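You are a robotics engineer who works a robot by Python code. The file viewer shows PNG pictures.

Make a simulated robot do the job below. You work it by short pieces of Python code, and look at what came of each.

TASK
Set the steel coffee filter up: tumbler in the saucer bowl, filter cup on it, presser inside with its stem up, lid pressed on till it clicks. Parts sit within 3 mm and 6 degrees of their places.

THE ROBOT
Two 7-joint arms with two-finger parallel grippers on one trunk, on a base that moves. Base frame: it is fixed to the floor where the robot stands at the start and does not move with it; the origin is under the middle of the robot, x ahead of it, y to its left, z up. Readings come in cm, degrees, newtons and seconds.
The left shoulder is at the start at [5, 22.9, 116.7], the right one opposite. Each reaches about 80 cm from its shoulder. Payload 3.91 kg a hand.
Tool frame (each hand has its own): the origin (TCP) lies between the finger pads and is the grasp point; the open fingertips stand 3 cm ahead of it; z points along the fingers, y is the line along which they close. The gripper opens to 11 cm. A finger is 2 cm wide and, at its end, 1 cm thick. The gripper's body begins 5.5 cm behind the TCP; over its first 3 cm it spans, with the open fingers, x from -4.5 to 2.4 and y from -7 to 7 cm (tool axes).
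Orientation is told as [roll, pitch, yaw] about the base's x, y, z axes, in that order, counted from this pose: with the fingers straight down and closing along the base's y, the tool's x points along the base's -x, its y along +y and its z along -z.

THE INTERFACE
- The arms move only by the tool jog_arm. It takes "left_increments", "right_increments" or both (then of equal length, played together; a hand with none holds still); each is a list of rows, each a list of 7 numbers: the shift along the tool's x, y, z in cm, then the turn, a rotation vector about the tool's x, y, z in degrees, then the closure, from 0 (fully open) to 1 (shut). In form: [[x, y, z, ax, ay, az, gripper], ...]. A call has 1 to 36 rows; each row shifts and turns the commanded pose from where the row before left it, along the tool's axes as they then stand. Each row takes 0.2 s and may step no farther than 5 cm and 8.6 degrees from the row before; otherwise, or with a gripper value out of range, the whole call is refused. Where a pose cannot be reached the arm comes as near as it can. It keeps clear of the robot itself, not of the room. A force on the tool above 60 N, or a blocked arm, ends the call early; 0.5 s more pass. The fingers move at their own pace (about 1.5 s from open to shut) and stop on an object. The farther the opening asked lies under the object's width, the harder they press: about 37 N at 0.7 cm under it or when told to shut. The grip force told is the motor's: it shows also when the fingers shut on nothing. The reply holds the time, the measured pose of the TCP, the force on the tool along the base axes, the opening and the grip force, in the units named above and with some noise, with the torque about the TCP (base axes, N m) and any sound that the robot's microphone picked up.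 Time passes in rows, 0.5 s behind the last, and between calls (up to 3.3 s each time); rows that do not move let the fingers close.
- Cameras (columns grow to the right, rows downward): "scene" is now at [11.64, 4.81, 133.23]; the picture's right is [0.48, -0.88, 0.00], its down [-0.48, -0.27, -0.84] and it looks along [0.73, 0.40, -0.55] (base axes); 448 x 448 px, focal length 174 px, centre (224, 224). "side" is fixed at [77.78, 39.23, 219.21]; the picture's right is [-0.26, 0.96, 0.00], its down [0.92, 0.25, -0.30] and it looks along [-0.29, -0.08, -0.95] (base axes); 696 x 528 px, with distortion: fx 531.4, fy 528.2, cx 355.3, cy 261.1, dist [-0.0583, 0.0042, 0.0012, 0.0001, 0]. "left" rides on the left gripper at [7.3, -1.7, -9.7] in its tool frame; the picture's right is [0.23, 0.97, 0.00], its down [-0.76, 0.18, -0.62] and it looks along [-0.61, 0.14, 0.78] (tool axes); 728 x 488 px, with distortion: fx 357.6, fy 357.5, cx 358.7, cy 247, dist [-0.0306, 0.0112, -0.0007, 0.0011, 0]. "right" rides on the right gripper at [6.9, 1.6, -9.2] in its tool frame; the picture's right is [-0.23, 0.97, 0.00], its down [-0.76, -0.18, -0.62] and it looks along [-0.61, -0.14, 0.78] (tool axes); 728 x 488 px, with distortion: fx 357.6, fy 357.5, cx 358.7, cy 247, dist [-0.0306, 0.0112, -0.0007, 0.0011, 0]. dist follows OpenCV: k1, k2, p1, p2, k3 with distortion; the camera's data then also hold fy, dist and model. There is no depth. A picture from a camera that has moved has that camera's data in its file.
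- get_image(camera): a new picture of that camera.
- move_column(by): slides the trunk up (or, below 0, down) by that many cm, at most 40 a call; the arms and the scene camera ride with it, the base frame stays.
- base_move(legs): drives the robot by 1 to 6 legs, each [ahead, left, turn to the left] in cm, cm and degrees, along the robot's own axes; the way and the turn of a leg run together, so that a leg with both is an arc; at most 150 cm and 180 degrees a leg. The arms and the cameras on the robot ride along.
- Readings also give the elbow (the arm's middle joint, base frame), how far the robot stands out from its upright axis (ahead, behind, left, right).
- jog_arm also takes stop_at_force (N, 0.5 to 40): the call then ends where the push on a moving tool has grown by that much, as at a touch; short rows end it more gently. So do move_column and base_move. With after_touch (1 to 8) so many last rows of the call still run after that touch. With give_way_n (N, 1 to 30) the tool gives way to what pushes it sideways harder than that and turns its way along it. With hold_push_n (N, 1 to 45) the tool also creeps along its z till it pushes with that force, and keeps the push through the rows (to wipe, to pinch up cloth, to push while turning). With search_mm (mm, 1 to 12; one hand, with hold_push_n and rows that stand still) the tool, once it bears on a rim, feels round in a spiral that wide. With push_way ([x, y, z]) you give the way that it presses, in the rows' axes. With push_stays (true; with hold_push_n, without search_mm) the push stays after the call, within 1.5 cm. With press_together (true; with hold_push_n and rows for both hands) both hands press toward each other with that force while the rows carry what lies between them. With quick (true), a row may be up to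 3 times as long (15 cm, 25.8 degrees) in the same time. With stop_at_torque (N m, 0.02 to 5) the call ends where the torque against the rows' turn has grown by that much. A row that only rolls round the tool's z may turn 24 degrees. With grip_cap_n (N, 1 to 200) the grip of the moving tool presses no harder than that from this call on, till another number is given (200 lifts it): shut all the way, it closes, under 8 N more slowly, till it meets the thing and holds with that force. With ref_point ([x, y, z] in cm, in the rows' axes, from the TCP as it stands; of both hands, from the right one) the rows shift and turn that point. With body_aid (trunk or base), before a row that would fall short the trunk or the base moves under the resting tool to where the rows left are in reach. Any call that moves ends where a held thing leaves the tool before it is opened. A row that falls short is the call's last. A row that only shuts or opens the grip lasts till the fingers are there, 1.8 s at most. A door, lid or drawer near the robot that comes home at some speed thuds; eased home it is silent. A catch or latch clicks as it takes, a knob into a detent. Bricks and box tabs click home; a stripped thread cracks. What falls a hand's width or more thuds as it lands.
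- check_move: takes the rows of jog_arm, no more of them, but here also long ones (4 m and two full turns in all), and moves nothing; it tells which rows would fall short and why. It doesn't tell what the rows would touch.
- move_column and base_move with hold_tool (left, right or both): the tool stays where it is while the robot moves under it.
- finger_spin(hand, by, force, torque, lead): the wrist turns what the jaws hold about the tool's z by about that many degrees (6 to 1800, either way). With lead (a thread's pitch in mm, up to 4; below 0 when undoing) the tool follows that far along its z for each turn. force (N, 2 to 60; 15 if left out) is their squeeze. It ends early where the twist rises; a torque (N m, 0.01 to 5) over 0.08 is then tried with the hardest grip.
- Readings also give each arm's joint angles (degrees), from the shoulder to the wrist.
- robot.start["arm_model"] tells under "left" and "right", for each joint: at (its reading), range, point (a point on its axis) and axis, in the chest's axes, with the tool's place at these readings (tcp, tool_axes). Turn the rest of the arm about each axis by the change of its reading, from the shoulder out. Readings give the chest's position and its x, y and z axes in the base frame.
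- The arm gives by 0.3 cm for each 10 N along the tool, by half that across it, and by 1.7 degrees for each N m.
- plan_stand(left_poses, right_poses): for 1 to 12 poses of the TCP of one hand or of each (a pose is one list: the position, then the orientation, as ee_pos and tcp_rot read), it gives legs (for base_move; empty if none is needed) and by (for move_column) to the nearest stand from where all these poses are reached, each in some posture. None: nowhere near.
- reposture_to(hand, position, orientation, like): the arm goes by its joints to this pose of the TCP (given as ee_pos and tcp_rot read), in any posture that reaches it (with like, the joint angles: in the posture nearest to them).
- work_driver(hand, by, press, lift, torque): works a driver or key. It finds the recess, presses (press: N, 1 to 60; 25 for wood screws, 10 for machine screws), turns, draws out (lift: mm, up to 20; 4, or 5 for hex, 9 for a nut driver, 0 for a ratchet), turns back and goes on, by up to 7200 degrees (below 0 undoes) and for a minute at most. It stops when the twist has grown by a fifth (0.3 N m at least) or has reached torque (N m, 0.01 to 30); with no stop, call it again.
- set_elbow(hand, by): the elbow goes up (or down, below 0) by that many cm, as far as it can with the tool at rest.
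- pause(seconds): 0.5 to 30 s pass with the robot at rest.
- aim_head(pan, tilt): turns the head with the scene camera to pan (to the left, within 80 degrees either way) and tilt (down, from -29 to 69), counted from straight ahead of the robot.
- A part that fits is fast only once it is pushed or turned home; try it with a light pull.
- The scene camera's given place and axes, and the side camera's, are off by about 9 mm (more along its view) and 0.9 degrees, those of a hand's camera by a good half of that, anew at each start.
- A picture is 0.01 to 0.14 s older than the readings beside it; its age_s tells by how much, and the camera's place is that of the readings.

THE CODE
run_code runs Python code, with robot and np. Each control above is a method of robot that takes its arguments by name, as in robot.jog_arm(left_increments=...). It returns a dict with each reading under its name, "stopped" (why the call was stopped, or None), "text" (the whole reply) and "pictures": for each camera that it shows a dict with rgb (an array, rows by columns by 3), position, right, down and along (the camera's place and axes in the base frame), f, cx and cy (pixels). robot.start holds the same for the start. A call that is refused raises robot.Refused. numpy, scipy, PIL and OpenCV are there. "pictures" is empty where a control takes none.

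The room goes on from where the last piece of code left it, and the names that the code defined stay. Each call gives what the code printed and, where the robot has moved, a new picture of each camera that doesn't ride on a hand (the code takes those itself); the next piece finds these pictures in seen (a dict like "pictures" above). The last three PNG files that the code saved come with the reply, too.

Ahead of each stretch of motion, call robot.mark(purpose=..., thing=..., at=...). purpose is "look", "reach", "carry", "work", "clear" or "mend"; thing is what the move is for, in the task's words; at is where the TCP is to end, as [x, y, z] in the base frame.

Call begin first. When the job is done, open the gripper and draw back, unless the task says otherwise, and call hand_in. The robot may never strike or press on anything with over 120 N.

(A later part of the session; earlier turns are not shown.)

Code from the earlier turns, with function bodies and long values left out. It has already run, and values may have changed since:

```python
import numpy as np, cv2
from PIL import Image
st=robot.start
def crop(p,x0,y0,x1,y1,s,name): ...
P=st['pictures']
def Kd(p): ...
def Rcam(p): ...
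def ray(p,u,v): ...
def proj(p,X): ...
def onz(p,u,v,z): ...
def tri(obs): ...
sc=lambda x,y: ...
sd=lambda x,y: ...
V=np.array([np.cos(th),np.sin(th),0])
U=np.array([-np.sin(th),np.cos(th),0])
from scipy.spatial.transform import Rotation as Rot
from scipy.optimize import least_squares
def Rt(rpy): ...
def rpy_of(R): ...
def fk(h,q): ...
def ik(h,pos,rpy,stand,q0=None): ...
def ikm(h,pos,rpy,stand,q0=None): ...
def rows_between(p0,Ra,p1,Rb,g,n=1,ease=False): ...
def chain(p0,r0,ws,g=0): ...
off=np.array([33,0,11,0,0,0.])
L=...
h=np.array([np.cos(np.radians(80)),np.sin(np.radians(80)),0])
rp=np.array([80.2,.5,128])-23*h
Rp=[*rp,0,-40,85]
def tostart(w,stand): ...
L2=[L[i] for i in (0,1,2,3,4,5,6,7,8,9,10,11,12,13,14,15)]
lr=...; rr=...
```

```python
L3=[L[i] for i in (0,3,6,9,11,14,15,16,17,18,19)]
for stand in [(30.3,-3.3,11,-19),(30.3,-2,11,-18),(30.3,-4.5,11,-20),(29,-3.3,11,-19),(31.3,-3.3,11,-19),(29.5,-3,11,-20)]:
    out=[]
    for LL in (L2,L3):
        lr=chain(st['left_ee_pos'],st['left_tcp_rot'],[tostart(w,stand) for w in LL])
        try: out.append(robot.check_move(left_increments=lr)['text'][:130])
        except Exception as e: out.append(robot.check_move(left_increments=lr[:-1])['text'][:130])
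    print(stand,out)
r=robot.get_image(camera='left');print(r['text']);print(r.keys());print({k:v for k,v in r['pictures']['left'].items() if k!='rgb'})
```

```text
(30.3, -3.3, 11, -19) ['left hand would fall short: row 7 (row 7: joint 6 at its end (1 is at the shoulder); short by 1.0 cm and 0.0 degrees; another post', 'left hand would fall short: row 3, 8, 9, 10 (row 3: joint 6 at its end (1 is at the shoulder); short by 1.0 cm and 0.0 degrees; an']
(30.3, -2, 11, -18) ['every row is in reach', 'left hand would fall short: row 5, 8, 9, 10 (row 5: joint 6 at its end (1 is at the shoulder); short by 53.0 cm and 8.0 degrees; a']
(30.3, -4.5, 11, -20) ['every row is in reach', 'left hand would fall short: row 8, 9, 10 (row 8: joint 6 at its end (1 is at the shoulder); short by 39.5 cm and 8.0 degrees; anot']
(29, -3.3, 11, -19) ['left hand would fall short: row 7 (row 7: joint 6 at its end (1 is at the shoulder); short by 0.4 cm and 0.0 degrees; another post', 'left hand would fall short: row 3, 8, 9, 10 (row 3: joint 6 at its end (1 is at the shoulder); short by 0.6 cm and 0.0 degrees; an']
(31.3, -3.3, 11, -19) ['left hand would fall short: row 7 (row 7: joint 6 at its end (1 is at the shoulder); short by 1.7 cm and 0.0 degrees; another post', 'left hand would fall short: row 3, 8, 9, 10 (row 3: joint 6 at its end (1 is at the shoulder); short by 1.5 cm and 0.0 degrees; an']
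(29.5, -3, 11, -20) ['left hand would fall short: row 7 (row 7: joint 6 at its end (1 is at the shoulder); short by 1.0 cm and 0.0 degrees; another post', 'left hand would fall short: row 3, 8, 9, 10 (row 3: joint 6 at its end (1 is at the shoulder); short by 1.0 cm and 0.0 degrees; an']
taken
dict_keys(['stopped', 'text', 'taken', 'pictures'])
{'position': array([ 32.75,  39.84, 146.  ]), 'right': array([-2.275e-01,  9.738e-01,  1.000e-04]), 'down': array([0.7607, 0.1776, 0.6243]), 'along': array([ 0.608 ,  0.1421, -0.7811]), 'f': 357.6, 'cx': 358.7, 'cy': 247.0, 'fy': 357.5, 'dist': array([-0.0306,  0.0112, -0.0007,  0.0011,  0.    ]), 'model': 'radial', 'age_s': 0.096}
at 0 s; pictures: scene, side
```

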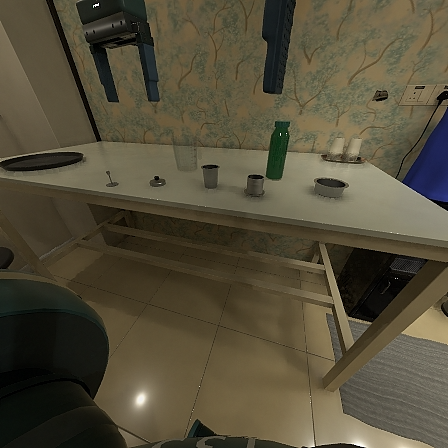

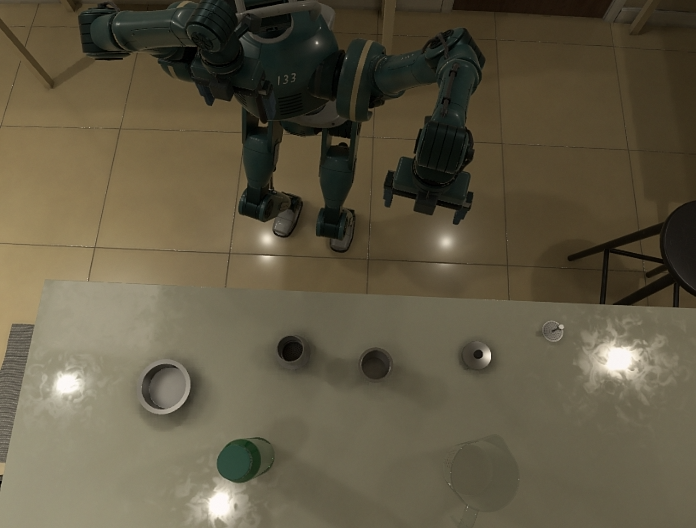

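```python
B=lambda z:[80.2,.5,z,0,0,0]
M=lambda z:[73,25,z,0,0,0]
LA=[[65.1,40,117,0,0,0],[67,38,126,0,0,0],M(127),B(124),B(117),B(123),[66.5,23,121,0,0,0],[66.5,23,115,0,0,0],[70,19,124,0,0,0],B(125),B(128),M(127),[47.6,74.3,120,0,0,13],[47.6,74.3,115,0,0,13],[50,70,121,0,0,13],M(130),B(132)]
LB=[[65.1,40,120,0,0,0],M(127),B(124),M(127),[47.6,74.3,120,0,0,13],M(130),B(132),M(128),[57,59.5,120,0,0,13],[57,59.5,113,0,0,13],M(127),B(129)]
for stand in [(27,-2,11,-20),(27,0,11,-22),(26,-1,11,-21),(28,-1,11,-21),(27,-1,11,-19),(27,-1,11,-23),(25,0,11,-22),(27,1,11,-21)]:
    out=[]
    for LL in (LA,LB):
        lr=chain(st['left_ee_pos'],st['left_tcp_rot'],[tostart(w,stand) for w in LL])
        out.append(robot.check_move(left_increments=lr)['text'][:130])
    print(stand,out)
```

```text
(27, -2, 11, -20) ['every row is in reach', 'every row is in reach']
(27, 0, 11, -22) ['every row is in reach', 'every row is in reach']
(26, -1, 11, -21) ['every row is in reach', 'every row is in reach']
(28, -1, 11, -21) ['every row is in reach', 'every row is in reach']
(27, -1, 11, -19) ['left hand would fall short: row 17 (row 17: joint 2 at its end (1 is at the shoulder); short by 0.6 cm and 0.0 degrees; another po', 'left hand would fall short: row 7 (row 7: joint 2 at its end (1 is at the shoulder); short by 0.6 cm and 0.0 degrees; another post']
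(27, -1, 11, -23) ['every row is in reach', 'every row is in reach']
(25, 0, 11, -22) ['every row is in reach', 'every row is in reach']
(27, 1, 11, -21) ['left hand would fall short: row 17 (row 17: joint 2 at its end (1 is at the shoulder); short by 0.7 cm and 0.0 degrees; another po', 'left hand would fall short: row 7 (row 7: joint 2 at its end (1 is at the shoulder); short by 0.6 cm and 0.0 degrees; another post']
at 0 s; pictures: scene, side
```

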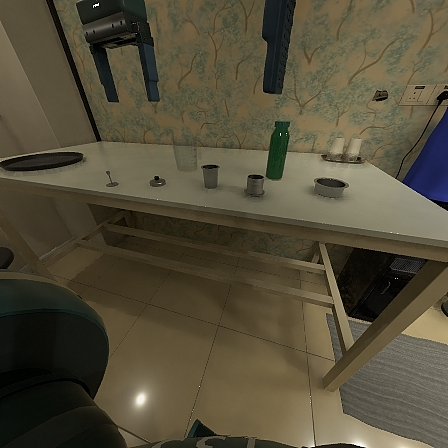

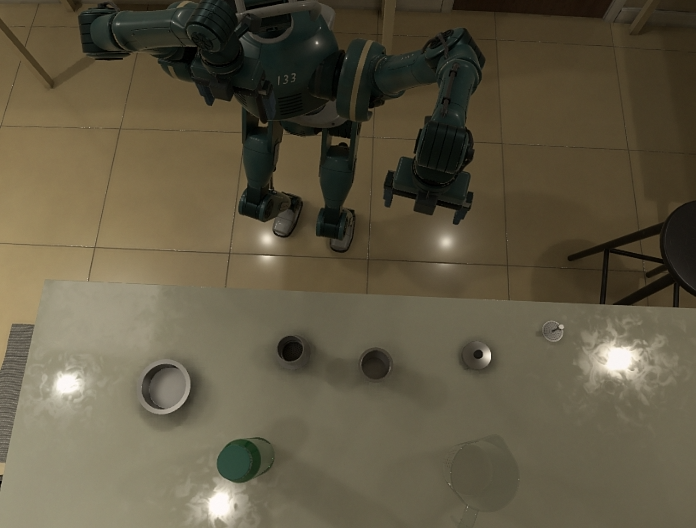

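```python
shots={}
shots['s0']=dict(P)
last=st
def show(r,h='left'):
    global last; last=r
    print({k:r[k] for k in r if k in('stopped','time','chest position','robot x, y, heading') or k.startswith(h) or 'sound' in k})
def snap(name,cams=('left',)):
    d=shots.setdefault(name,{})
    for c in cams: d[c]=robot.get_image(camera=c)['pictures'][c]
    d['r']={k:v for k,v in last.items() if k!='pictures'}
    return d
robot.mark(purpose='reach',thing='tumbler',at=[65.1,40.1,116.5])
r=robot.move_column(by=11);show(r)
snap('s1',('left','scene'))
r=robot.base_move(legs=[[27,3.6,-22]]);print(r['text']);last=r
d=snap('s2',('left','right','scene','side'))
Image.fromarray(shots['s1']['left']['rgb']).save('a.png')
Image.fromarray(d['left']['rgb']).save('b.png')
Image.fromarray(d['right']['rgb']).save('c.png')
```

```text
{'stopped': None, 'time': 1.9, 'left_ee_pos': [39.99, 41.55, 147.15], 'left_tcp_rot': [0.0, 0.0, 0.0], 'left_force': [0.5, 0.0, -0.2], 'left_moment': [-0.02, -0.03, 0.0], 'left_finger_gap': 11.01, 'left_grasp_force': 0.1, 'left_joint angles': [-14.9, 144.4, 26.1, 58.7, 137.0, -115.0, 0.2], 'left_elbow': [13.36, 40.05, 152.44], 'robot x, y, heading': [-0.02, 0.36, 0.0], 'chest position': [-0.02, -0.04, 127.71]}
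time: 4.4
left_ee_pos: [79.17, 21.8, 147.14]
left_tcp_rot: [0.1, 0.0, -22.3]
left_force: [-0.1, 0.2, -0.8]
left_moment: [0.01, -0.03, 0.0]
left_finger_gap: 11.01
left_grasp_force: 0.0
left_joint angles: [-14.9, 144.5, 26.2, 58.5, 137.0, -115.1, 0.2]
left_elbow: [54.13, 30.72, 151.99]
right_ee_pos: [54.53, -8.58, 146.95]
right_tcp_rot: [0.0, 0.1, -22.3]
right_force: [-0.9, 0.2, 1.2]
right_moment: [0.01, -0.02, -0.02]
right_finger_gap: 10.99
right_grasp_force: 0.0
right_joint angles: [140.4, 2.4, -77.7, 69.6, -42.9, 115.1, -95.9]
right_elbow: [40.95, -31.35, 151.97]
trunk travel left (down, up): [-49.7, 0.6]
robot x, y, heading: [26.89, -1.48, -22.1]
stands out: [44.4, 29.5, 48.5, 29.5]
chest position: [26.53, -1.45, 127.66]
chest axes: [[0.9256, -0.3785, 0.0004], [0.3785, 0.9256, 0.0], [-0.0004, 0.0001, 1.0]]
head pan, tilt: [28.9, 33.4]
at 4 s; pictures: scene, side, a.png, b.png, c.png
```

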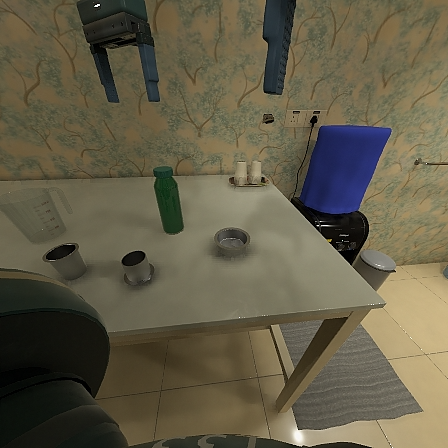

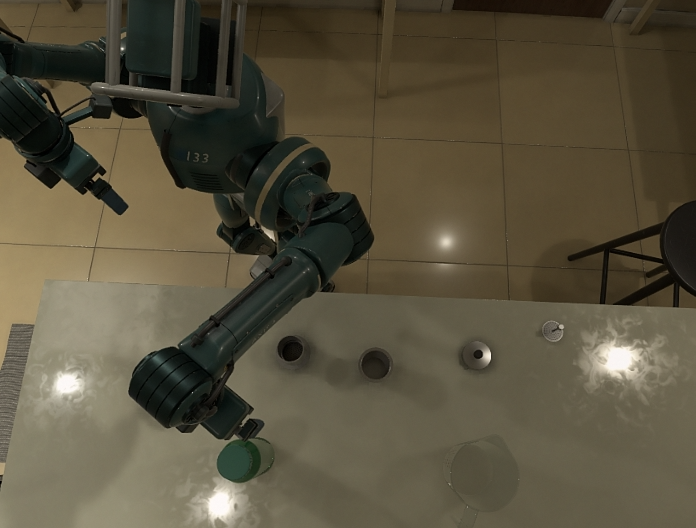

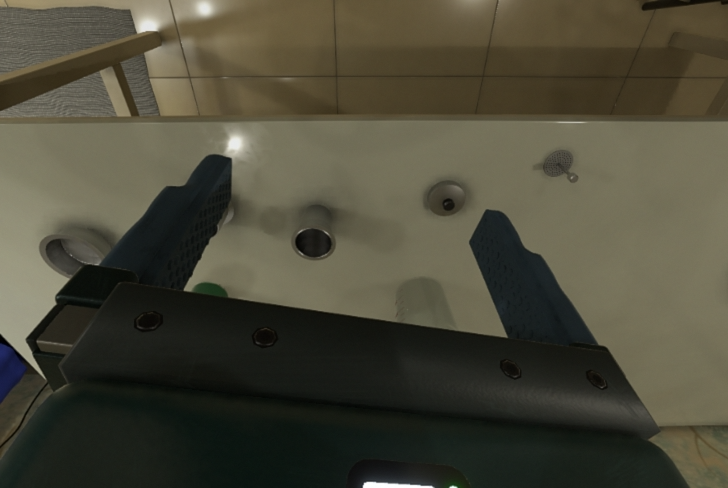

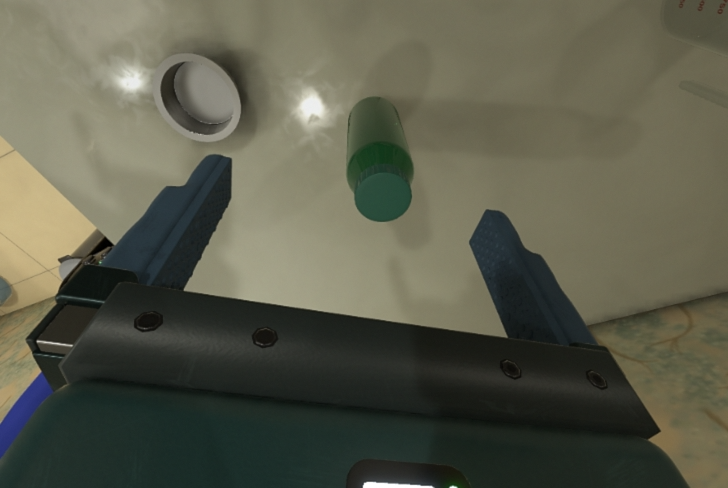

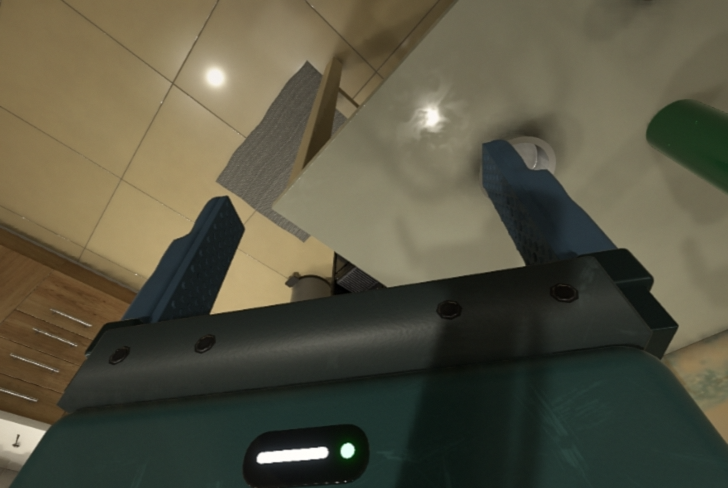

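```python
from scipy.interpolate import PchipInterpolator
from scipy.spatial.transform import Slerp
def path_rows(ws,rpy1,g1,g0=None,step=4.0,nmin=3,p0=None,r0=None):
    p0=np.array(last['left_ee_pos'] if p0 is None else p0,float);Ra=Rt(last['left_tcp_rot'] if r0 is None else r0)
    Rb=Ra if rpy1 is None else Rt(rpy1)
    pts=np.array([p0]+[np.array(w,float) for w in ws]);s=np.r_[0,np.cumsum(np.linalg.norm(np.diff(pts,axis=0),axis=1)+1e-6)]
    dense=PchipInterpolator(s,pts)(np.linspace(0,s[-1],400));sd_=np.r_[0,np.cumsum(np.linalg.norm(np.diff(dense,axis=0),axis=1))]
    Ltot=sd_[-1];rv=Rot.from_matrix(Ra.T@Rb).as_rotvec();ang=np.degrees(np.linalg.norm(rv))
    for n in range(nmin,37):
        i=np.arange(n)+.5;w=np.minimum(1,np.minimum(i,n-i)/2.5);w/=w.sum()
        if w.max()*Ltot<=step and w.max()*ang<=7: break
    fr=np.cumsum(w);rows=[];pp=p0;Rp=Ra
    g0=g1 if g0 is None else g0
    for f in fr:
        p=np.array([np.interp(f*Ltot,sd_,dense[:,k]) for k in range(3)]);R=Ra@Rot.from_rotvec(rv*f).as_matrix()
        g=g1(f) if callable(g1) else g0+(g1-g0)*min(1,f)
        rows.append([*map(float,Rp.T@(p-pp)),*map(float,np.degrees(Rot.from_matrix(Rp.T@R).as_rotvec())),float(np.clip(g,0,1))]);pp=p;Rp=R
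    return rows
def go(rows,**kw):
    c=robot.check_move(left_increments=rows)['text']
    if 'every row' not in c: print('NOT MOVED:',c);return None
    r=robot.jog_arm(left_increments=rows,**kw);show(r)
    for l in r['text'].split('\n'):
        if not l.startswith(('left_','right_','time','trunk','robot x','stands','chest','head')): print('>>',l)
    return r
gap=lambda w:1-w/11
robot.mark(purpose='reach',thing='tumbler',at=[65.1,40.1,116.5])
r=go(path_rows([[67,37.5,132],[65.1,40.1,123]],[0,0,0],gap(9.5),0))
d=snap('s3',('left','scene','side'))
crop(d['left'],0,0,728,400,2,'a.png')
```

```text
{'stopped': None, 'time': 7.1, 'left_ee_pos': [65.34, 40.05, 122.83], 'left_tcp_rot': [-0.3, -0.1, -0.1], 'left_force': [-0.6, 0.6, -0.2], 'left_moment': [-0.01, -0.03, 0.01], 'left_finger_gap': 9.53, 'left_grasp_force': 0.0, 'left_joint angles': [51.3, 132.0, -47.4, 114.0, 117.4, -89.8, 13.6], 'left_elbow': [35.66, 45.66, 141.12], "left joints allow a turn about the tool's z of": [190.0, -170.0], 'robot x, y, heading': [26.91, -1.48, -22.1], 'chest position': [26.58, -1.46, 127.65]}
>> left joints allow a turn about the tool's z of: [190.0, -170.0]
at 7 s; pictures: scene, side, a.png
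```

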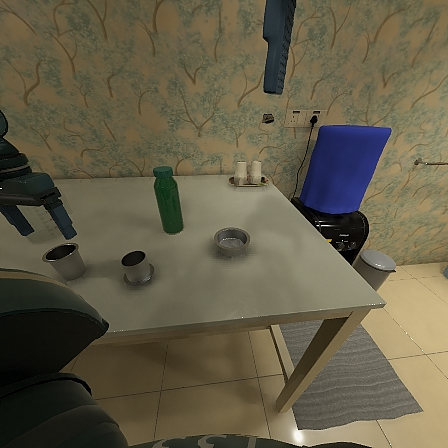

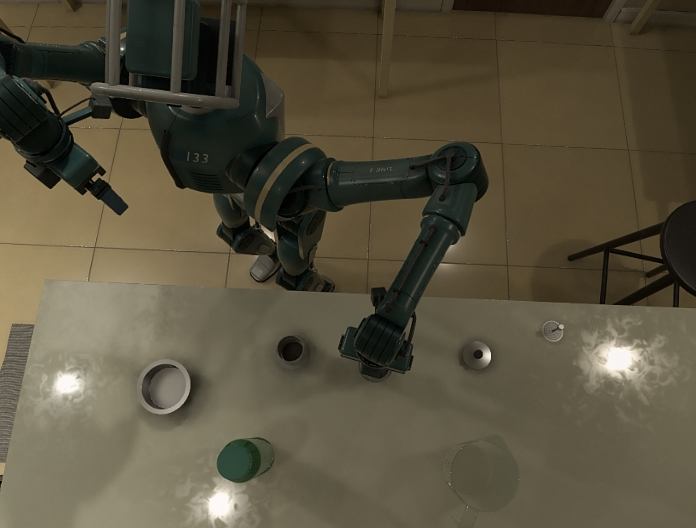

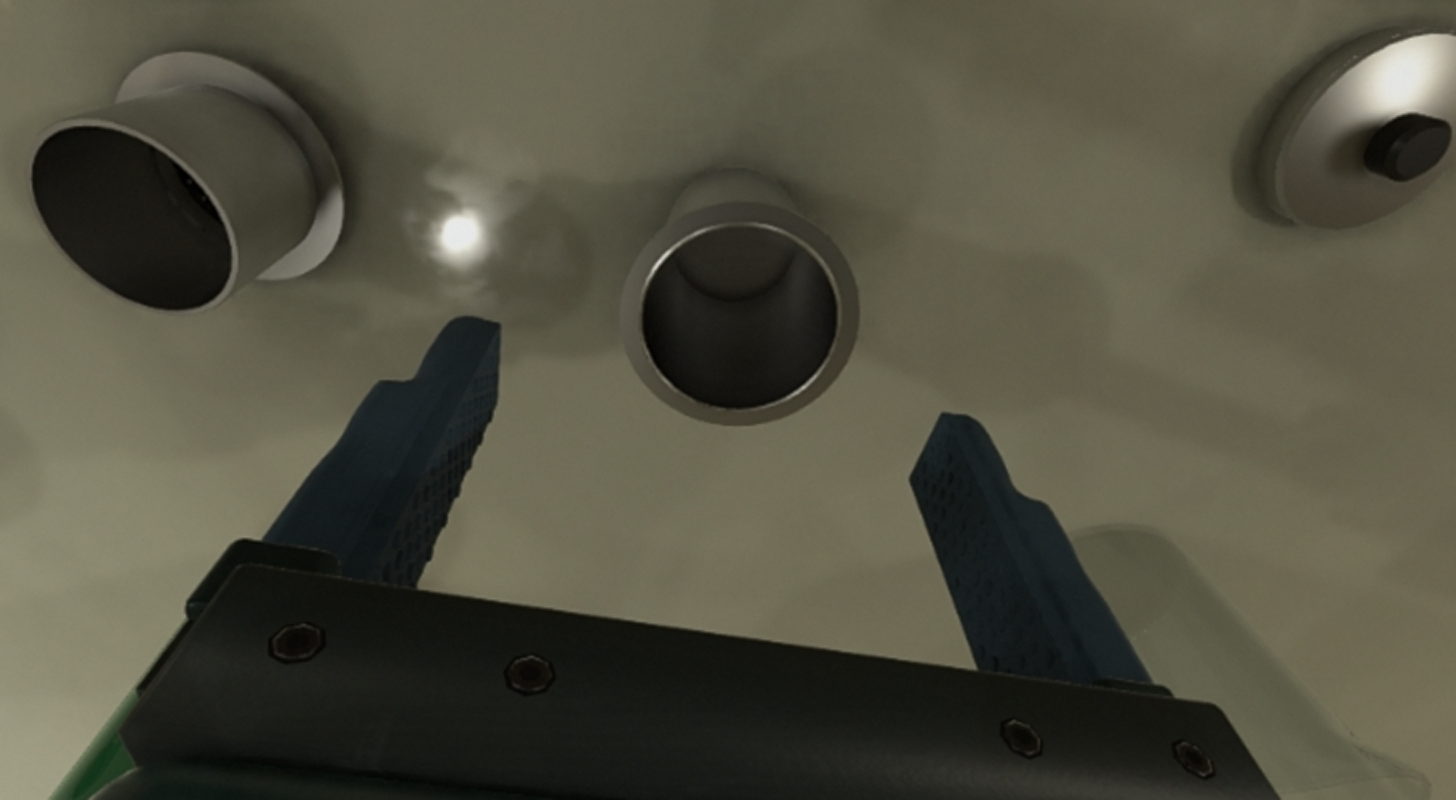

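```python
from scipy.ndimage import map_coordinates, gaussian_filter
def circ(c,a): 
    a=np.radians(a);return np.c_[c[0]+c[3]*np.cos(a),c[1]+c[3]*np.sin(a),np.full(len(a),c[2])]
def gimg(p,s=0.6):
    im=p['rgb'].astype(float);return [gaussian_filter(im[...,k],s) for k in range(3)]
def samp(G,uv): return np.stack([map_coordinates(g,[uv[...,1],uv[...,0]],order=1,mode='nearest') for g in G],-1)
def normals(p,c,a):
    uv=proj(p,circ(c,a));t=proj(p,circ(c,a+.5))-proj(p,circ(c,a-.5));t/=np.linalg.norm(t,axis=1)[:,None]
    n=np.c_[t[:,1],-t[:,0]];c0=proj(p,c[:3])[0]
    n*=np.sign(((uv-c0)*n).sum(1))[:,None];return uv,n
def egrad(G,q,n,pol):
    g=samp(G,q+.6*n)-samp(G,q-.6*n)
    return np.linalg.norm(g,axis=-1)/1.73 if pol==0 else pol*g.mean(-1)
def backz(p,uv,z):
    K,dd=Kd(p);xy=cv2.undistortPoints(np.array(uv,float)[:,None,:],K,dd)[:,0]
    r=np.c_[xy,np.ones(len(xy))]@Rcam(p).T;o=np.array(p['position']);return o+r*((z-o[2])/r[:,2])[:,None]
def pixres(p,c,uv):
    X=backz(p,uv,c[2]);a=np.degrees(np.arctan2(X[:,1]-c[1],X[:,0]-c[0]));q,n=normals(p,c,a);return ((uv-q)*n).sum(1)
def circ_from(p,pts,z):
    X=backz(p,pts,z);s=np.linalg.lstsq(np.c_[2*X[:,:2],np.ones(len(X))],(X[:,:2]**2).sum(1),rcond=None)[0]
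    return np.array([s[0],s[1],z,np.sqrt(s[2]+s[0]**2+s[1]**2)])
def edges(p,c,pol=0,arcs=((0,360),),w=(2.5,1.5,1.2),search=0,da=5,ming=1.5):
    G=gimg(p);c=np.array(c,float);a=np.concatenate([np.arange(a0,a1,da,dtype=float) for a0,a1 in arcs])
    if search:
        best=(-1e9,c)
        for dr in np.linspace(-.04,.04,5):
            cc=c*[1,1,1,1+dr];uv,n=normals(p,cc,a)
            for du in np.arange(-search,search+.1,.5):
                for dv in np.arange(-search,search+.1,.5):
                    s=np.clip(egrad(G,uv+[du,dv],n,pol),-12,12).mean()
                    if s>best[0]: best=(s,uv+[du,dv])
        c=circ_from(p,best[1],c[2])
    for ww in w:
        uv,n=normals(p,c,a);t=np.arange(-ww,ww+.01,.1)
        g=egrad(G,uv[:,None]+t[None,:,None]*n[:,None],n[:,None],pol);g=gaussian_filter(g,(0,2),mode='nearest');k=g.argmax(1)
        ok=(k>0)&(k<len(t)-1)&(g.max(1)>ming);pts=(uv+t[k][:,None]*n)[ok]
        c0=c.copy()
        s=least_squares(lambda v:np.r_[pixres(p,[v[0],v[1],c[2],v[2]],pts),0.5*(v-c0[[0,1,3]])],c[[0,1,3]],loss='cauchy',f_scale=.4)
        c=np.array([s.x[0],s.x[1],c[2],s.x[2]])
    e=pixres(p,c,pts);pts=pts[np.abs(e)<max(.5,3*np.median(np.abs(e)))]
    return c,pts,np.median(np.abs(e))
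OBS={}
def add(shot,cam,inst,feat,c,**kw):
    p=shots[shot][cam];pc=kw.pop('corr',False)
    c,pts,e=edges(cam_of(shot,cam) if pc else p,c,**kw);OBS[(shot,cam,inst,feat)]=pts;print(shot,cam,inst,feat,c.round(2),len(pts),round(e,2));return c
def sheet(keys,name,T=330,cols=4):
    groups={}
    for k in keys: groups.setdefault(k[:3],[]).append(OBS[k])
    tiles=[]
    for k,l in groups.items():
        pts=np.vstack(l);m=(pts.min(0)+pts.max(0))/2;h=(pts.max(0)-pts.min(0)).max()*.62+3;s=T/(2*h)
        A=np.array([[s,0,T/2-s*m[0]],[0,s,T/2-s*m[1]]]);t=cv2.warpAffine(shots[k[0]][k[1]]['rgb'],A,(T,T),flags=cv2.INTER_CUBIC)
        t=np.clip(255*(t/255.)**.7,0,255).astype(np.uint8)
        for q in pts: cv2.circle(t,tuple(int(round(x)) for x in A@np.r_[q,1]),1,(255,0,0),-1)
        cv2.putText(t,' '.join(k),(3,14),0,.5,(255,255,0));tiles.append(t)
    while len(tiles)%cols: tiles.append(np.zeros((T,T,3),np.uint8))
    Image.fromarray(np.vstack([np.hstack(tiles[i:i+cols]) for i in range(0,len(tiles),cols)])).save(name)
def at(shot,cam,u,v,z,r): return np.r_[onz(shots[shot][cam],u,v,z),r]
p=shots['s3']['left']
add('s3','left','tum','in',circ_from(p,np.array([[643,316],[740,224],[837,316],[740,408]])/2,116),pol=1)
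add('s3','left','tum','out',circ_from(p,np.array([[621,316],[740,201],[859,316],[740,425]])/2,116),pol=0)
add('s3','left','cup','in',circ_from(p,np.array([[32,180],[80,126],[231,255],[180,310],[180,168]])/2,114.8),pol=1)
add('s3','left','cup','fl',circ_from(p,np.array([[120,92],[185,52],[300,112],[343,205],[280,279]])/2,109.4),pol=0,arcs=((65,250),))
for s_,c_,u,v in [('s0','left',306.5,294),('s1','left',314,243),('s0','side',375.7,364),('s2','scene',61,252.5)]:
    add(s_,c_,'tum','in',at(s_,c_,u,v,116,2.5),pol=1,search=2)
for s_,c_,u,v in [('s0','side',290,348.3),('s2','scene',133,258)]:
    add(s_,c_,'cup','in',at(s_,c_,u,v,114.8,2.45),pol=1,search=1.5,w=(1.2,1))
add('s0','side','bowl','out',at('s0','side',164,386.3,112.2,5.5),pol=0,search=1.5)
add('s2','left','bowl','out',circ_from(shots['s2']['left'],[[153,82],[187,54],[241,108],[208,141]],112.2),pol=0)
add('s1','left','bowl','out',circ_from(shots['s1']['left'],[[39,245],[55,233],[80,238],[104,258],[60,274]],112.2),pol=0,arcs=((110,330),))
add('s2','scene','bowl','out',at('s2','scene',232.5,238.5,112.2,5.5),pol=0,search=1.5,w=(1.2,1))
sheet(list(OBS),'a.png')
```

```text
s3 left tum in [ 65.45  40.59 116.     2.44] 71 0.2
s3 left tum out [ 65.47  40.59 116.     2.99] 68 0.11
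s3 left cup in [ 66.77  25.4  114.8    2.26] 72 0.19
s3 left cup fl [ 67.13  24.9  109.4    3.33] 28 0.2
s0 left tum in [ 64.66  40.8  116.     2.56] 65 0.19
s1 left tum in [ 65.08  40.74 116.     2.57] 71 0.11
s0 side tum in [ 65.27  39.77 116.     2.74] 65 0.15
s2 scene tum in [ 65.44  40.79 116.     2.74] 69 0.2
s0 side cup in [ 66.48  22.76 114.8    2.5 ] 66 0.1
s2 scene cup in [ 66.59  23.46 114.8    2.56] 72 0.1
s0 side bowl out [ 80.19   0.33 112.2    5.39] 70 0.1
s2 left bowl out [ 81.46   1.59 112.2    5.22] 67 0.19
s1 left bowl out [ 80.7    2.62 112.2    5.39] 36 0.15
s2 scene bowl out [ 80.53   1.04 112.2    5.45] 66 0.12
at 7 s; pictures: a.png
```

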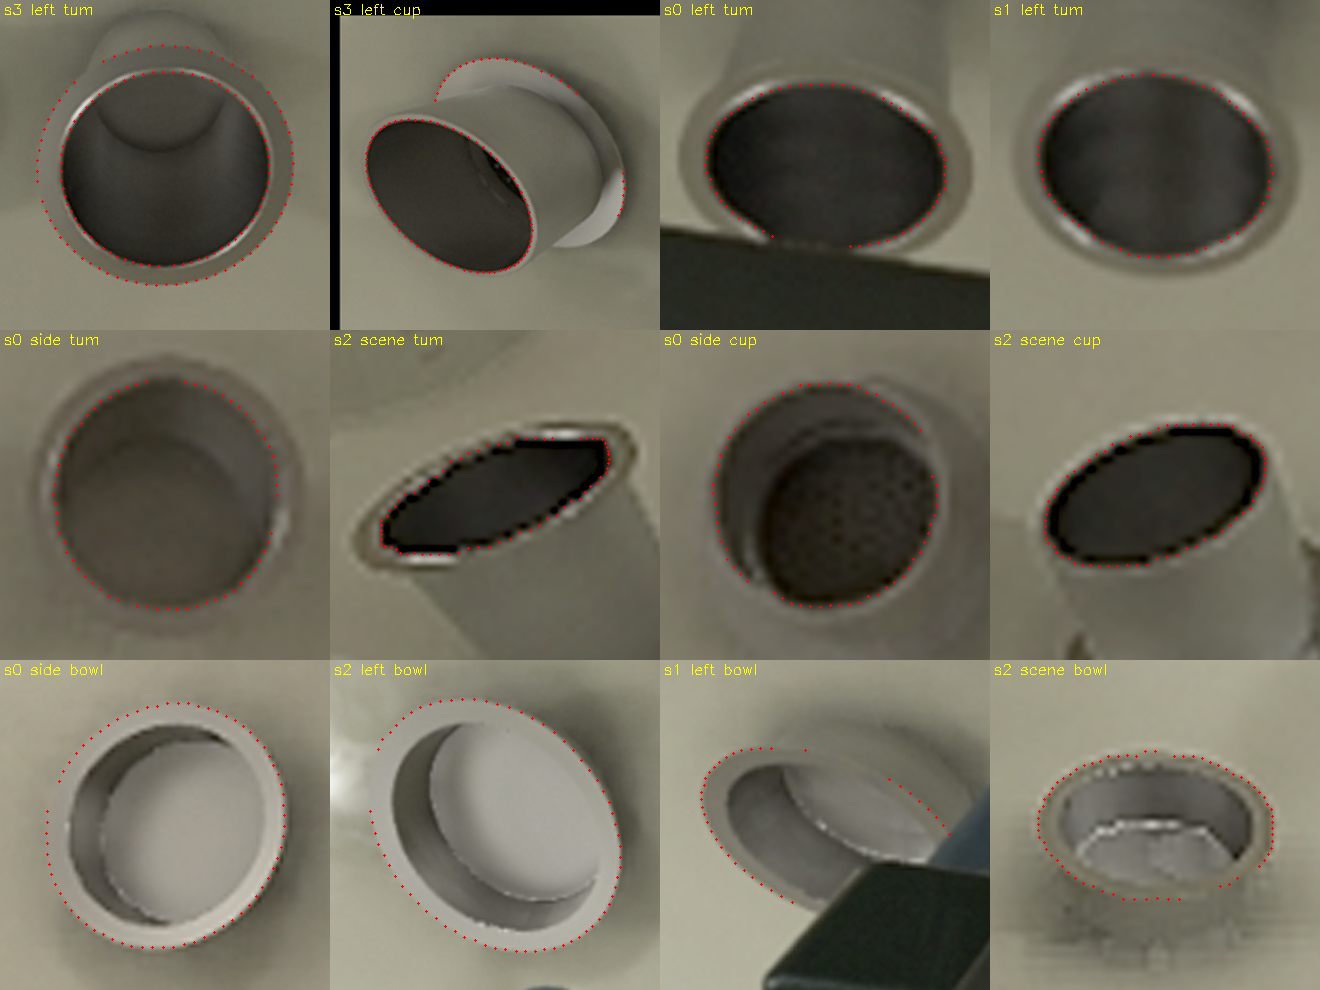

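```python
def tile(p,x0,y0,x1,y1,s,gam=.6):
    c=cv2.resize(np.ascontiguousarray(p['rgb'][y0:y1,x0:x1]),None,fx=s,fy=s,interpolation=cv2.INTER_CUBIC)
    return np.clip(255*(c/255.)**gam,0,255).astype(np.uint8)
for s_ in ('s1','s2','s3'):
    r_=shots[s_]['r'];p=shots[s_]['left'];R=Rt(r_['left_tcp_rot'])
    print(s_,(R.T@(p['position']-np.array(r_['left_ee_pos']))).round(3),(R.T@Rcam(p)).round(4).tolist())
p=shots['s0']['left'];R=Rt(st['left_tcp_rot']);print((R.T@(p['position']-np.array(st['left_ee_pos']))).round(3))
toolcam=dict(p);toolcam.update(position=np.array([7.3,-1.7,-9.7]),right=R.T@p['right'],down=R.T@p['down'],along=R.T@p['along'])
ims=[]
for s_,g in (('s2',11.01),('s3',9.53)):
    row=[]
    for sg,(x0,y0) in ((-1,(150,140)),(1,(440,190))):
        t=tile(shots[s_]['left'],x0,y0,x0+120,y0+100,5)
        for x in (-1,0,1):
            for z in (3,2,1,0):
                q=(proj(toolcam,[x,sg*g/2,z])[0]-[x0,y0]+.5)*5;cv2.circle(t,(int(q[0]),int(q[1])),2,(255,0,0),-1)
        row.append(t)
    ims.append(np.hstack(row))
Image.fromarray(np.vstack(ims)).save('a.png')
Image.fromarray(np.hstack([tile(shots['s3']['scene'],0,160,110,290,6),tile(shots['s2']['scene'],70,0,180,130,6)])).save('b.png')
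```

```text
s1 [ 7.15 -1.63 -9.53] [[0.2283, -0.7622, -0.6057], [0.9736, 0.1785, 0.1424], [-0.0004, -0.6222, 0.7828]]
s2 [ 7.26  -1.598 -9.833] [[0.2292, -0.7612, -0.6066], [0.9734, 0.1802, 0.1416], [0.0015, -0.6229, 0.7823]]
s3 [ 7.41  -1.734 -9.774] [[0.2273, -0.7605, -0.6083], [0.9738, 0.1768, 0.1429], [-0.0012, -0.6248, 0.7807]]
[ 7.14 -1.74 -9.79]
at 7 s; pictures: a.png, b.png
```

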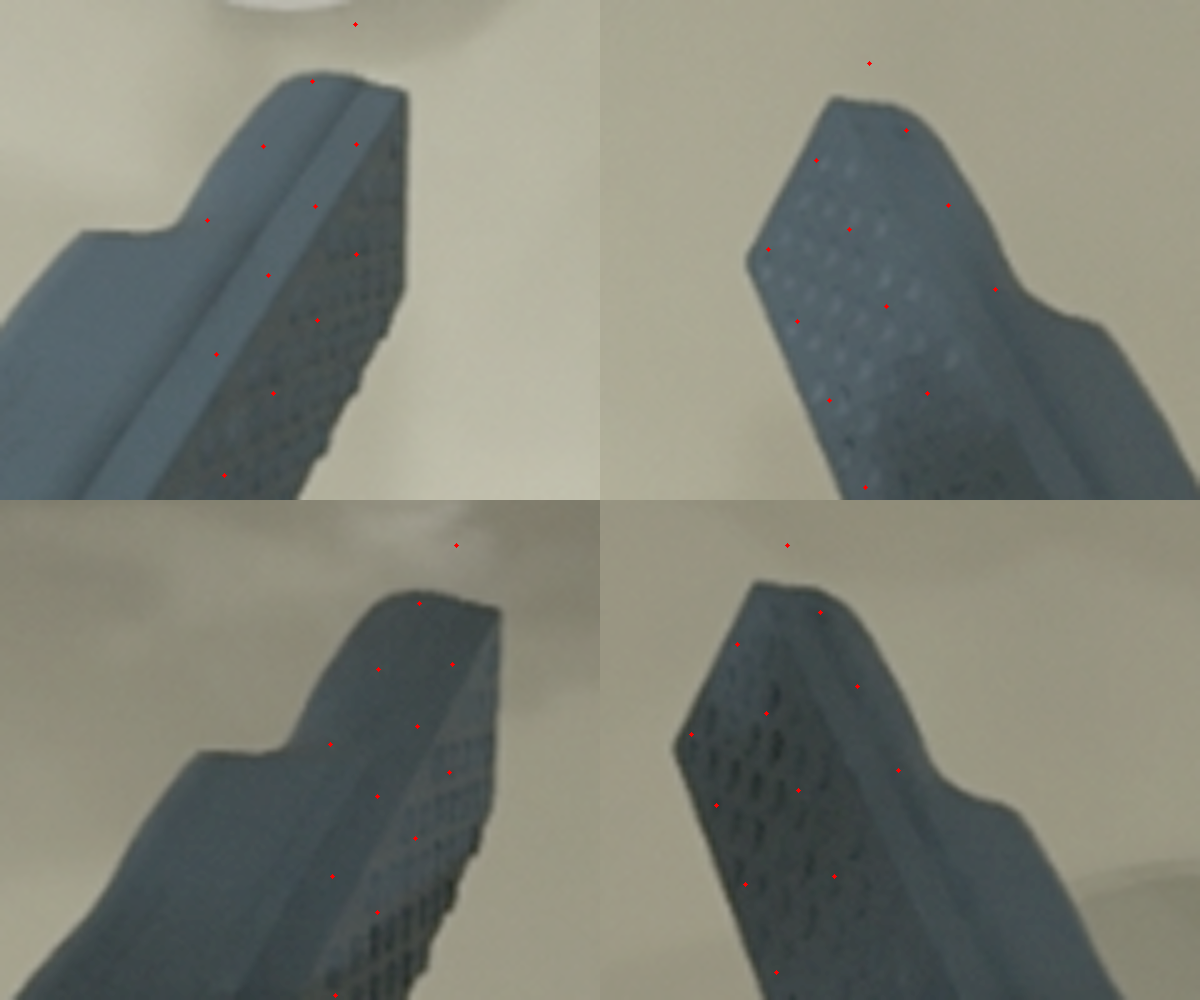

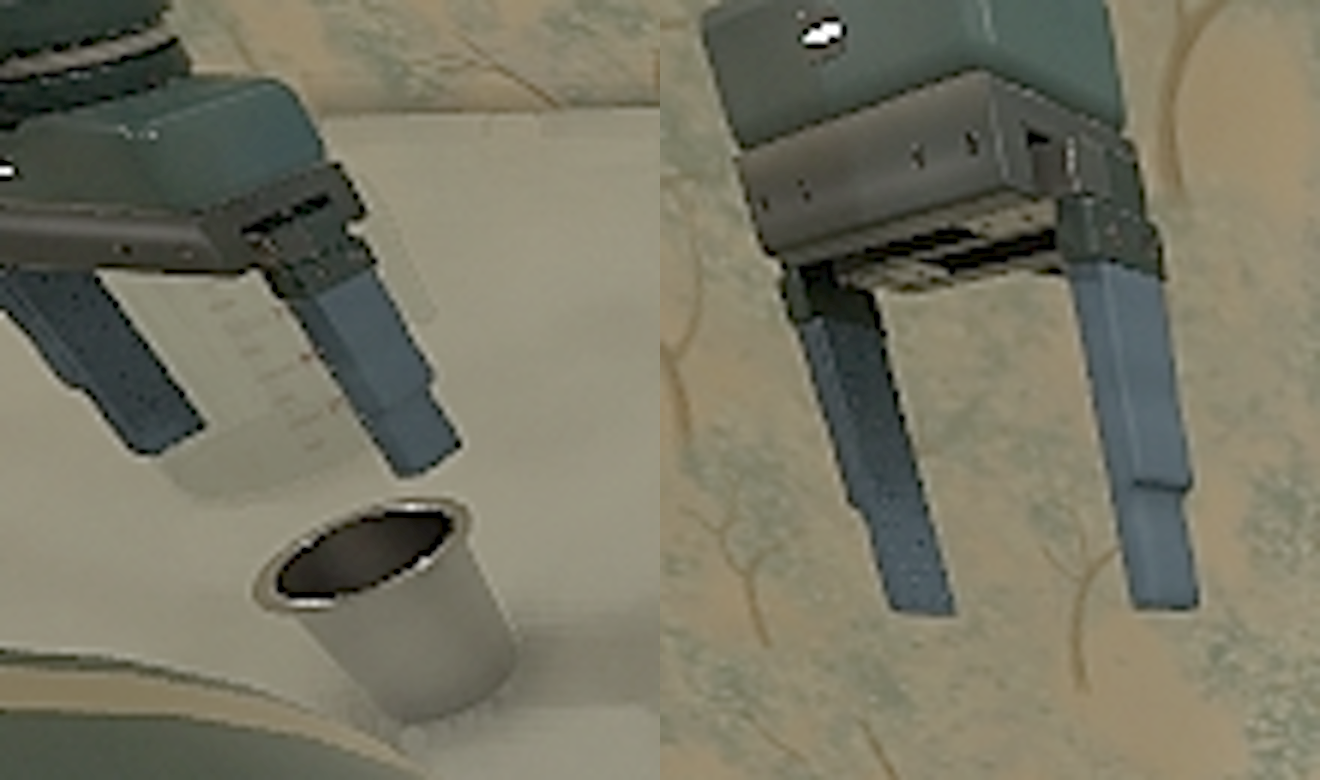

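```python
Rtc=Rcam(dict(right=[.2280,.9736,0],down=[-.7612,.1783,-.6235],along=[-.6071,.1422,.7817]))
toolcam.update(position=np.array([7.27,-1.70,-9.72]),right=Rtc[:,0],down=Rtc[:,1],along=Rtc[:,2])
FING=[(11.0,-1,1,231.1,157.9),(11.0,-1,-1,230.5,197.5),(11.0,1,1,486.3,208.7),(11.0,1,-1,468.7,241.9),
      (9.52,-1,1,249.7,161.3),(9.52,-1,-1,248.1,200.5),(9.52,1,1,470.5,205.7),(9.52,1,-1,454.1,239.1)]
X={};SIG={};X0={}
def par(k,v,s): X[k]=np.array(v,float);X0[k]=np.array(v,float);SIG[k]=np.array(s,float)*np.ones(len(v))
par('left',[0]*6,[.35,.35,.35,.3,.3,.6]);par('right',[0]*6,[.35,.35,.35,.3,.3,.6])
par('side',[0]*6,[.6,.6,.6,.5,.5,1.]);par('scene',[0]*6,[.6,.6,.6,.5,.5,1.])
par('fing',[.95,3,0,0],[.1,.05,.03,.03])
KIND={}
def inst(n,kind,xy,dz=0,sz=1e-3): KIND[n]=kind;par(('i',n),[*xy,dz],[5,5,sz])
def feat(kind,f,z,r): par(('f',kind,f),[z,r],[2,1])
inst('tum','tum',[65.2,40.3]);inst('cup','cup',[66.6,23.4]);inst('bowl','bowl',[80.5,.8])
feat('tum','in',115.7,2.6);feat('tum','out',115.7,3.2);feat('cup','in',114.5,2.45);feat('cup','fl',109,3.5);feat('bowl','out',112,5.4)
def corr(p,v,w=None):
    q=dict(p);R=Rcam(p);R2=R@Rot.from_rotvec(np.radians(v[:3])).as_matrix();pos=np.array(p['position'])+R@v[3:]
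    if w is not None: R2=Rot.from_rotvec(np.radians(w[:3])).as_matrix()@R2;pos=pos+w[3:]
    q.update(position=pos,right=R2[:,0],down=R2[:,1],along=R2[:,2]);return q
def cam_of(shot,cam): return corr(shots[shot][cam],X[cam],X.get(('s',shot,cam)))
def cof(i,f): a=X[('i',i)];b=X[('f',KIND[i],f)];return np.array([a[0],a[1],a[2]+b[0],b[1]])
def BA(verbose=True):
    blocks=[]
    for k,pts in OBS.items():
        s_,c_,i,f=k;deps=[c_,('i',i),('f',KIND[i],f),('o',)+k]
        if ('o',)+k not in X: par(('o',)+k,[0,0,0],[.25,.15,.15])
        if c_!='side':
            if ('s',s_,c_) not in X: par(('s',s_,c_),[0]*6,[.06]*3+[POSN]*3)
            deps.append(('s',s_,c_))
        blocks.append((deps,lambda k=k,pts=pts:(pixres(cam_of(k[0],k[1]),cof(k[2],k[3]),pts+X[('o',)+k][1:])+X[('o',)+k][0])/.6,k))
    def ff():
        q=corr(toolcam,X['left']);w,z,dy,dx=X['fing'];F=np.array(FING)
        return ((proj(q,np.c_[F[:,2]*w+dx,F[:,1]*(F[:,0]/2+dy),np.full(len(F),z)])-F[:,3:])/.5).ravel()
    blocks.append((['left','fing'],ff,'fing'))
    keys=list(X);ix={};n=0
    for k in keys: ix[k]=np.arange(n,n+len(X[k]));n+=len(X[k])
    for it in range(5):
        H=np.zeros((n,n));g=np.zeros(n)
        for k in keys: H[ix[k],ix[k]]+=1/SIG[k]**2;g[ix[k]]+=(X[k]-X0[k])/SIG[k]**2
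        for deps,fn,_ in blocks:
            r0=fn();J=[]
            for k in deps:
                for j in range(len(X[k])):
                    X[k][j]+=1e-3;J.append((fn()-r0)/1e-3);X[k][j]-=1e-3
            J=np.array(J).T;ii=np.concatenate([ix[k] for k in deps]);H[np.ix_(ii,ii)]+=J.T@J;g[ii]+=J.T@r0
        dx=-np.linalg.solve(H,g)
        for k in keys: X[k]+=dx[ix[k]]
    C=np.linalg.inv(H);sg=np.sqrt(np.diag(C))
    if verbose:
        for k in keys:
            if k[0] not in('o','s') or isinstance(k,str): print(k,X[k].round(2),'+-',sg[ix[k]].round(2))
            elif np.abs(X[k]/SIG[k]).max()>2: print('  big',k,X[k].round(2))
        print('bad',[(k,round(np.sqrt(np.mean(fn()**2)),2)) for _,fn,k in blocks if np.sqrt(np.mean(fn()**2))>.7])
    return C,ix
POSN=.08
add('s0','scene','tum','in',at('s0','scene',210,166.4,116,2.6),pol=1,search=1,w=(1,1))
add('s0','scene','cup','in',at('s0','scene',255.4,176.2,114.8,2.45),pol=1,search=1,w=(1,1))
BA();
def tcp_of(shot):
    p=corr(shots[shot]['left'],np.zeros(6),X.get(('s',shot,'left')));R=Rcam(p)@Rtc.T
    return p['position']-R@toolcam['position'],R
for s_ in ('s0','s1','s2','s3'): print(s_,tcp_of(s_)[0].round(2),rpy_of(tcp_of(s_)[1]).round(2))
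```

```text
s0 scene tum in [ 65.49  40.42 116.     2.78] 67 0.14
s0 scene cup in [ 66.13  23.17 114.8    2.45] 71 0.16
left [ 0.33  0.27  0.56 -0.16 -0.09 -0.96] +- [0.11 0.12 0.07 0.04 0.05 0.1 ]
right [0. 0. 0. 0. 0. 0.] +- [0.35 0.35 0.35 0.3  0.3  0.6 ]
side [-0.46  0.2  -0.4   0.24  0.14  0.79] +- [0.25 0.23 0.17 0.43 0.44 0.32]
scene [-0.04  0.07 -0.24 -0.13  0.92  1.18] +- [0.24 0.24 0.15 0.25 0.25 0.17]
fing [0.94 2.99 0.01 0.  ] +- [0.01 0.05 0.03 0.03]
('i', 'tum') [65.67 40.66 -0.  ] +- [0.1  0.07 0.  ]
('i', 'cup') [67.   23.61 -0.  ] +- [0.1  0.08 0.  ]
('i', 'bowl') [80.92  1.2  -0.  ] +- [0.14 0.11 0.  ]
('f', 'tum', 'in') [114.56   2.75] +- [0.15 0.02]
('f', 'tum', 'out') [114.6    3.37] +- [0.15 0.02]
('f', 'cup', 'in') [113.21   2.53] +- [0.14 0.01]
('f', 'cup', 'fl') [108.08   3.6 ] +- [0.15 0.02]
('f', 'bowl', 'out') [110.8    5.41] +- [0.19 0.03]
bad []
s0 [ 39.98  41.53 136.24] [ 0.02 -0.03 -0.04]
s1 [ 40.1   41.61 146.97] [ 0.02  0.09 -0.02]
s2 [ 79.25  21.93 147.24] [ 3.000e-02  2.000e-02 -2.222e+01]
s3 [ 65.22  39.99 122.97] [-0.23 -0.17 -0.15]
at 7 s; pictures: none, as the robot has not moved
```

```python
def here(shot):
    p,R=tcp_of(shot);r_=shots[shot]['r']
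    return .7*p+.3*np.array(r_['left_ee_pos']),.5*(rpy_of(R)+np.array(r_['left_tcp_rot']))
p0,r0=here('s3')
robot.mark(purpose='reach',thing='tumbler',at=[65.67,40.66,115.5])
r=go(path_rows([[65.62,40.58,119],[65.67,40.66,115.5]],[0,0,0],gap(8.8),gap(9.5),step=2,p0=p0,r0=r0))
d=snap('s4',('left','scene'))
add('s4','left','tum','in',cof('tum','in'),pol=1,search=4,corr=True)
add('s4','left','tum','out',cof('tum','out'),pol=0,search=4,corr=True)
print(tcp_of('s4')[0],rpy_of(tcp_of('s4')[1]))
crop(d['left'],0,0,728,400,2,'a.png')
sheet([k for k in OBS if k[0]=='s4'],'b.png',T=600,cols=1)
```

```text
{'stopped': None, 'time': 9.0, 'left_ee_pos': [65.63, 40.6, 115.54], 'left_tcp_rot': [0.3, 0.0, -0.2], 'left_force': [-0.1, 0.6, -0.6], 'left_moment': [0.01, -0.02, 0.01], 'left_finger_gap': 8.93, 'left_grasp_force': 0.1, 'left_joint angles': [51.7, 129.4, -59.8, 117.6, 110.0, -78.6, 14.6], 'left_elbow': [36.65, 46.14, 139.7], "left joints allow a turn about the tool's z of": [190.0, -170.0], 'robot x, y, heading': [26.91, -1.48, -22.1], 'chest position': [26.58, -1.46, 127.65]}
>> left joints allow a turn about the tool's z of: [190.0, -170.0]
s4 left tum in [ 65.64  40.69 114.56   2.74] 57 0.17
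s4 left tum out [ 65.63  40.69 114.6    3.34] 72 0.09
[ 65.69661526  40.61439119 115.52498063] [ 0.26351718 -0.05559796 -0.23833404]
at 9 s; pictures: scene, side, a.png, b.png
```

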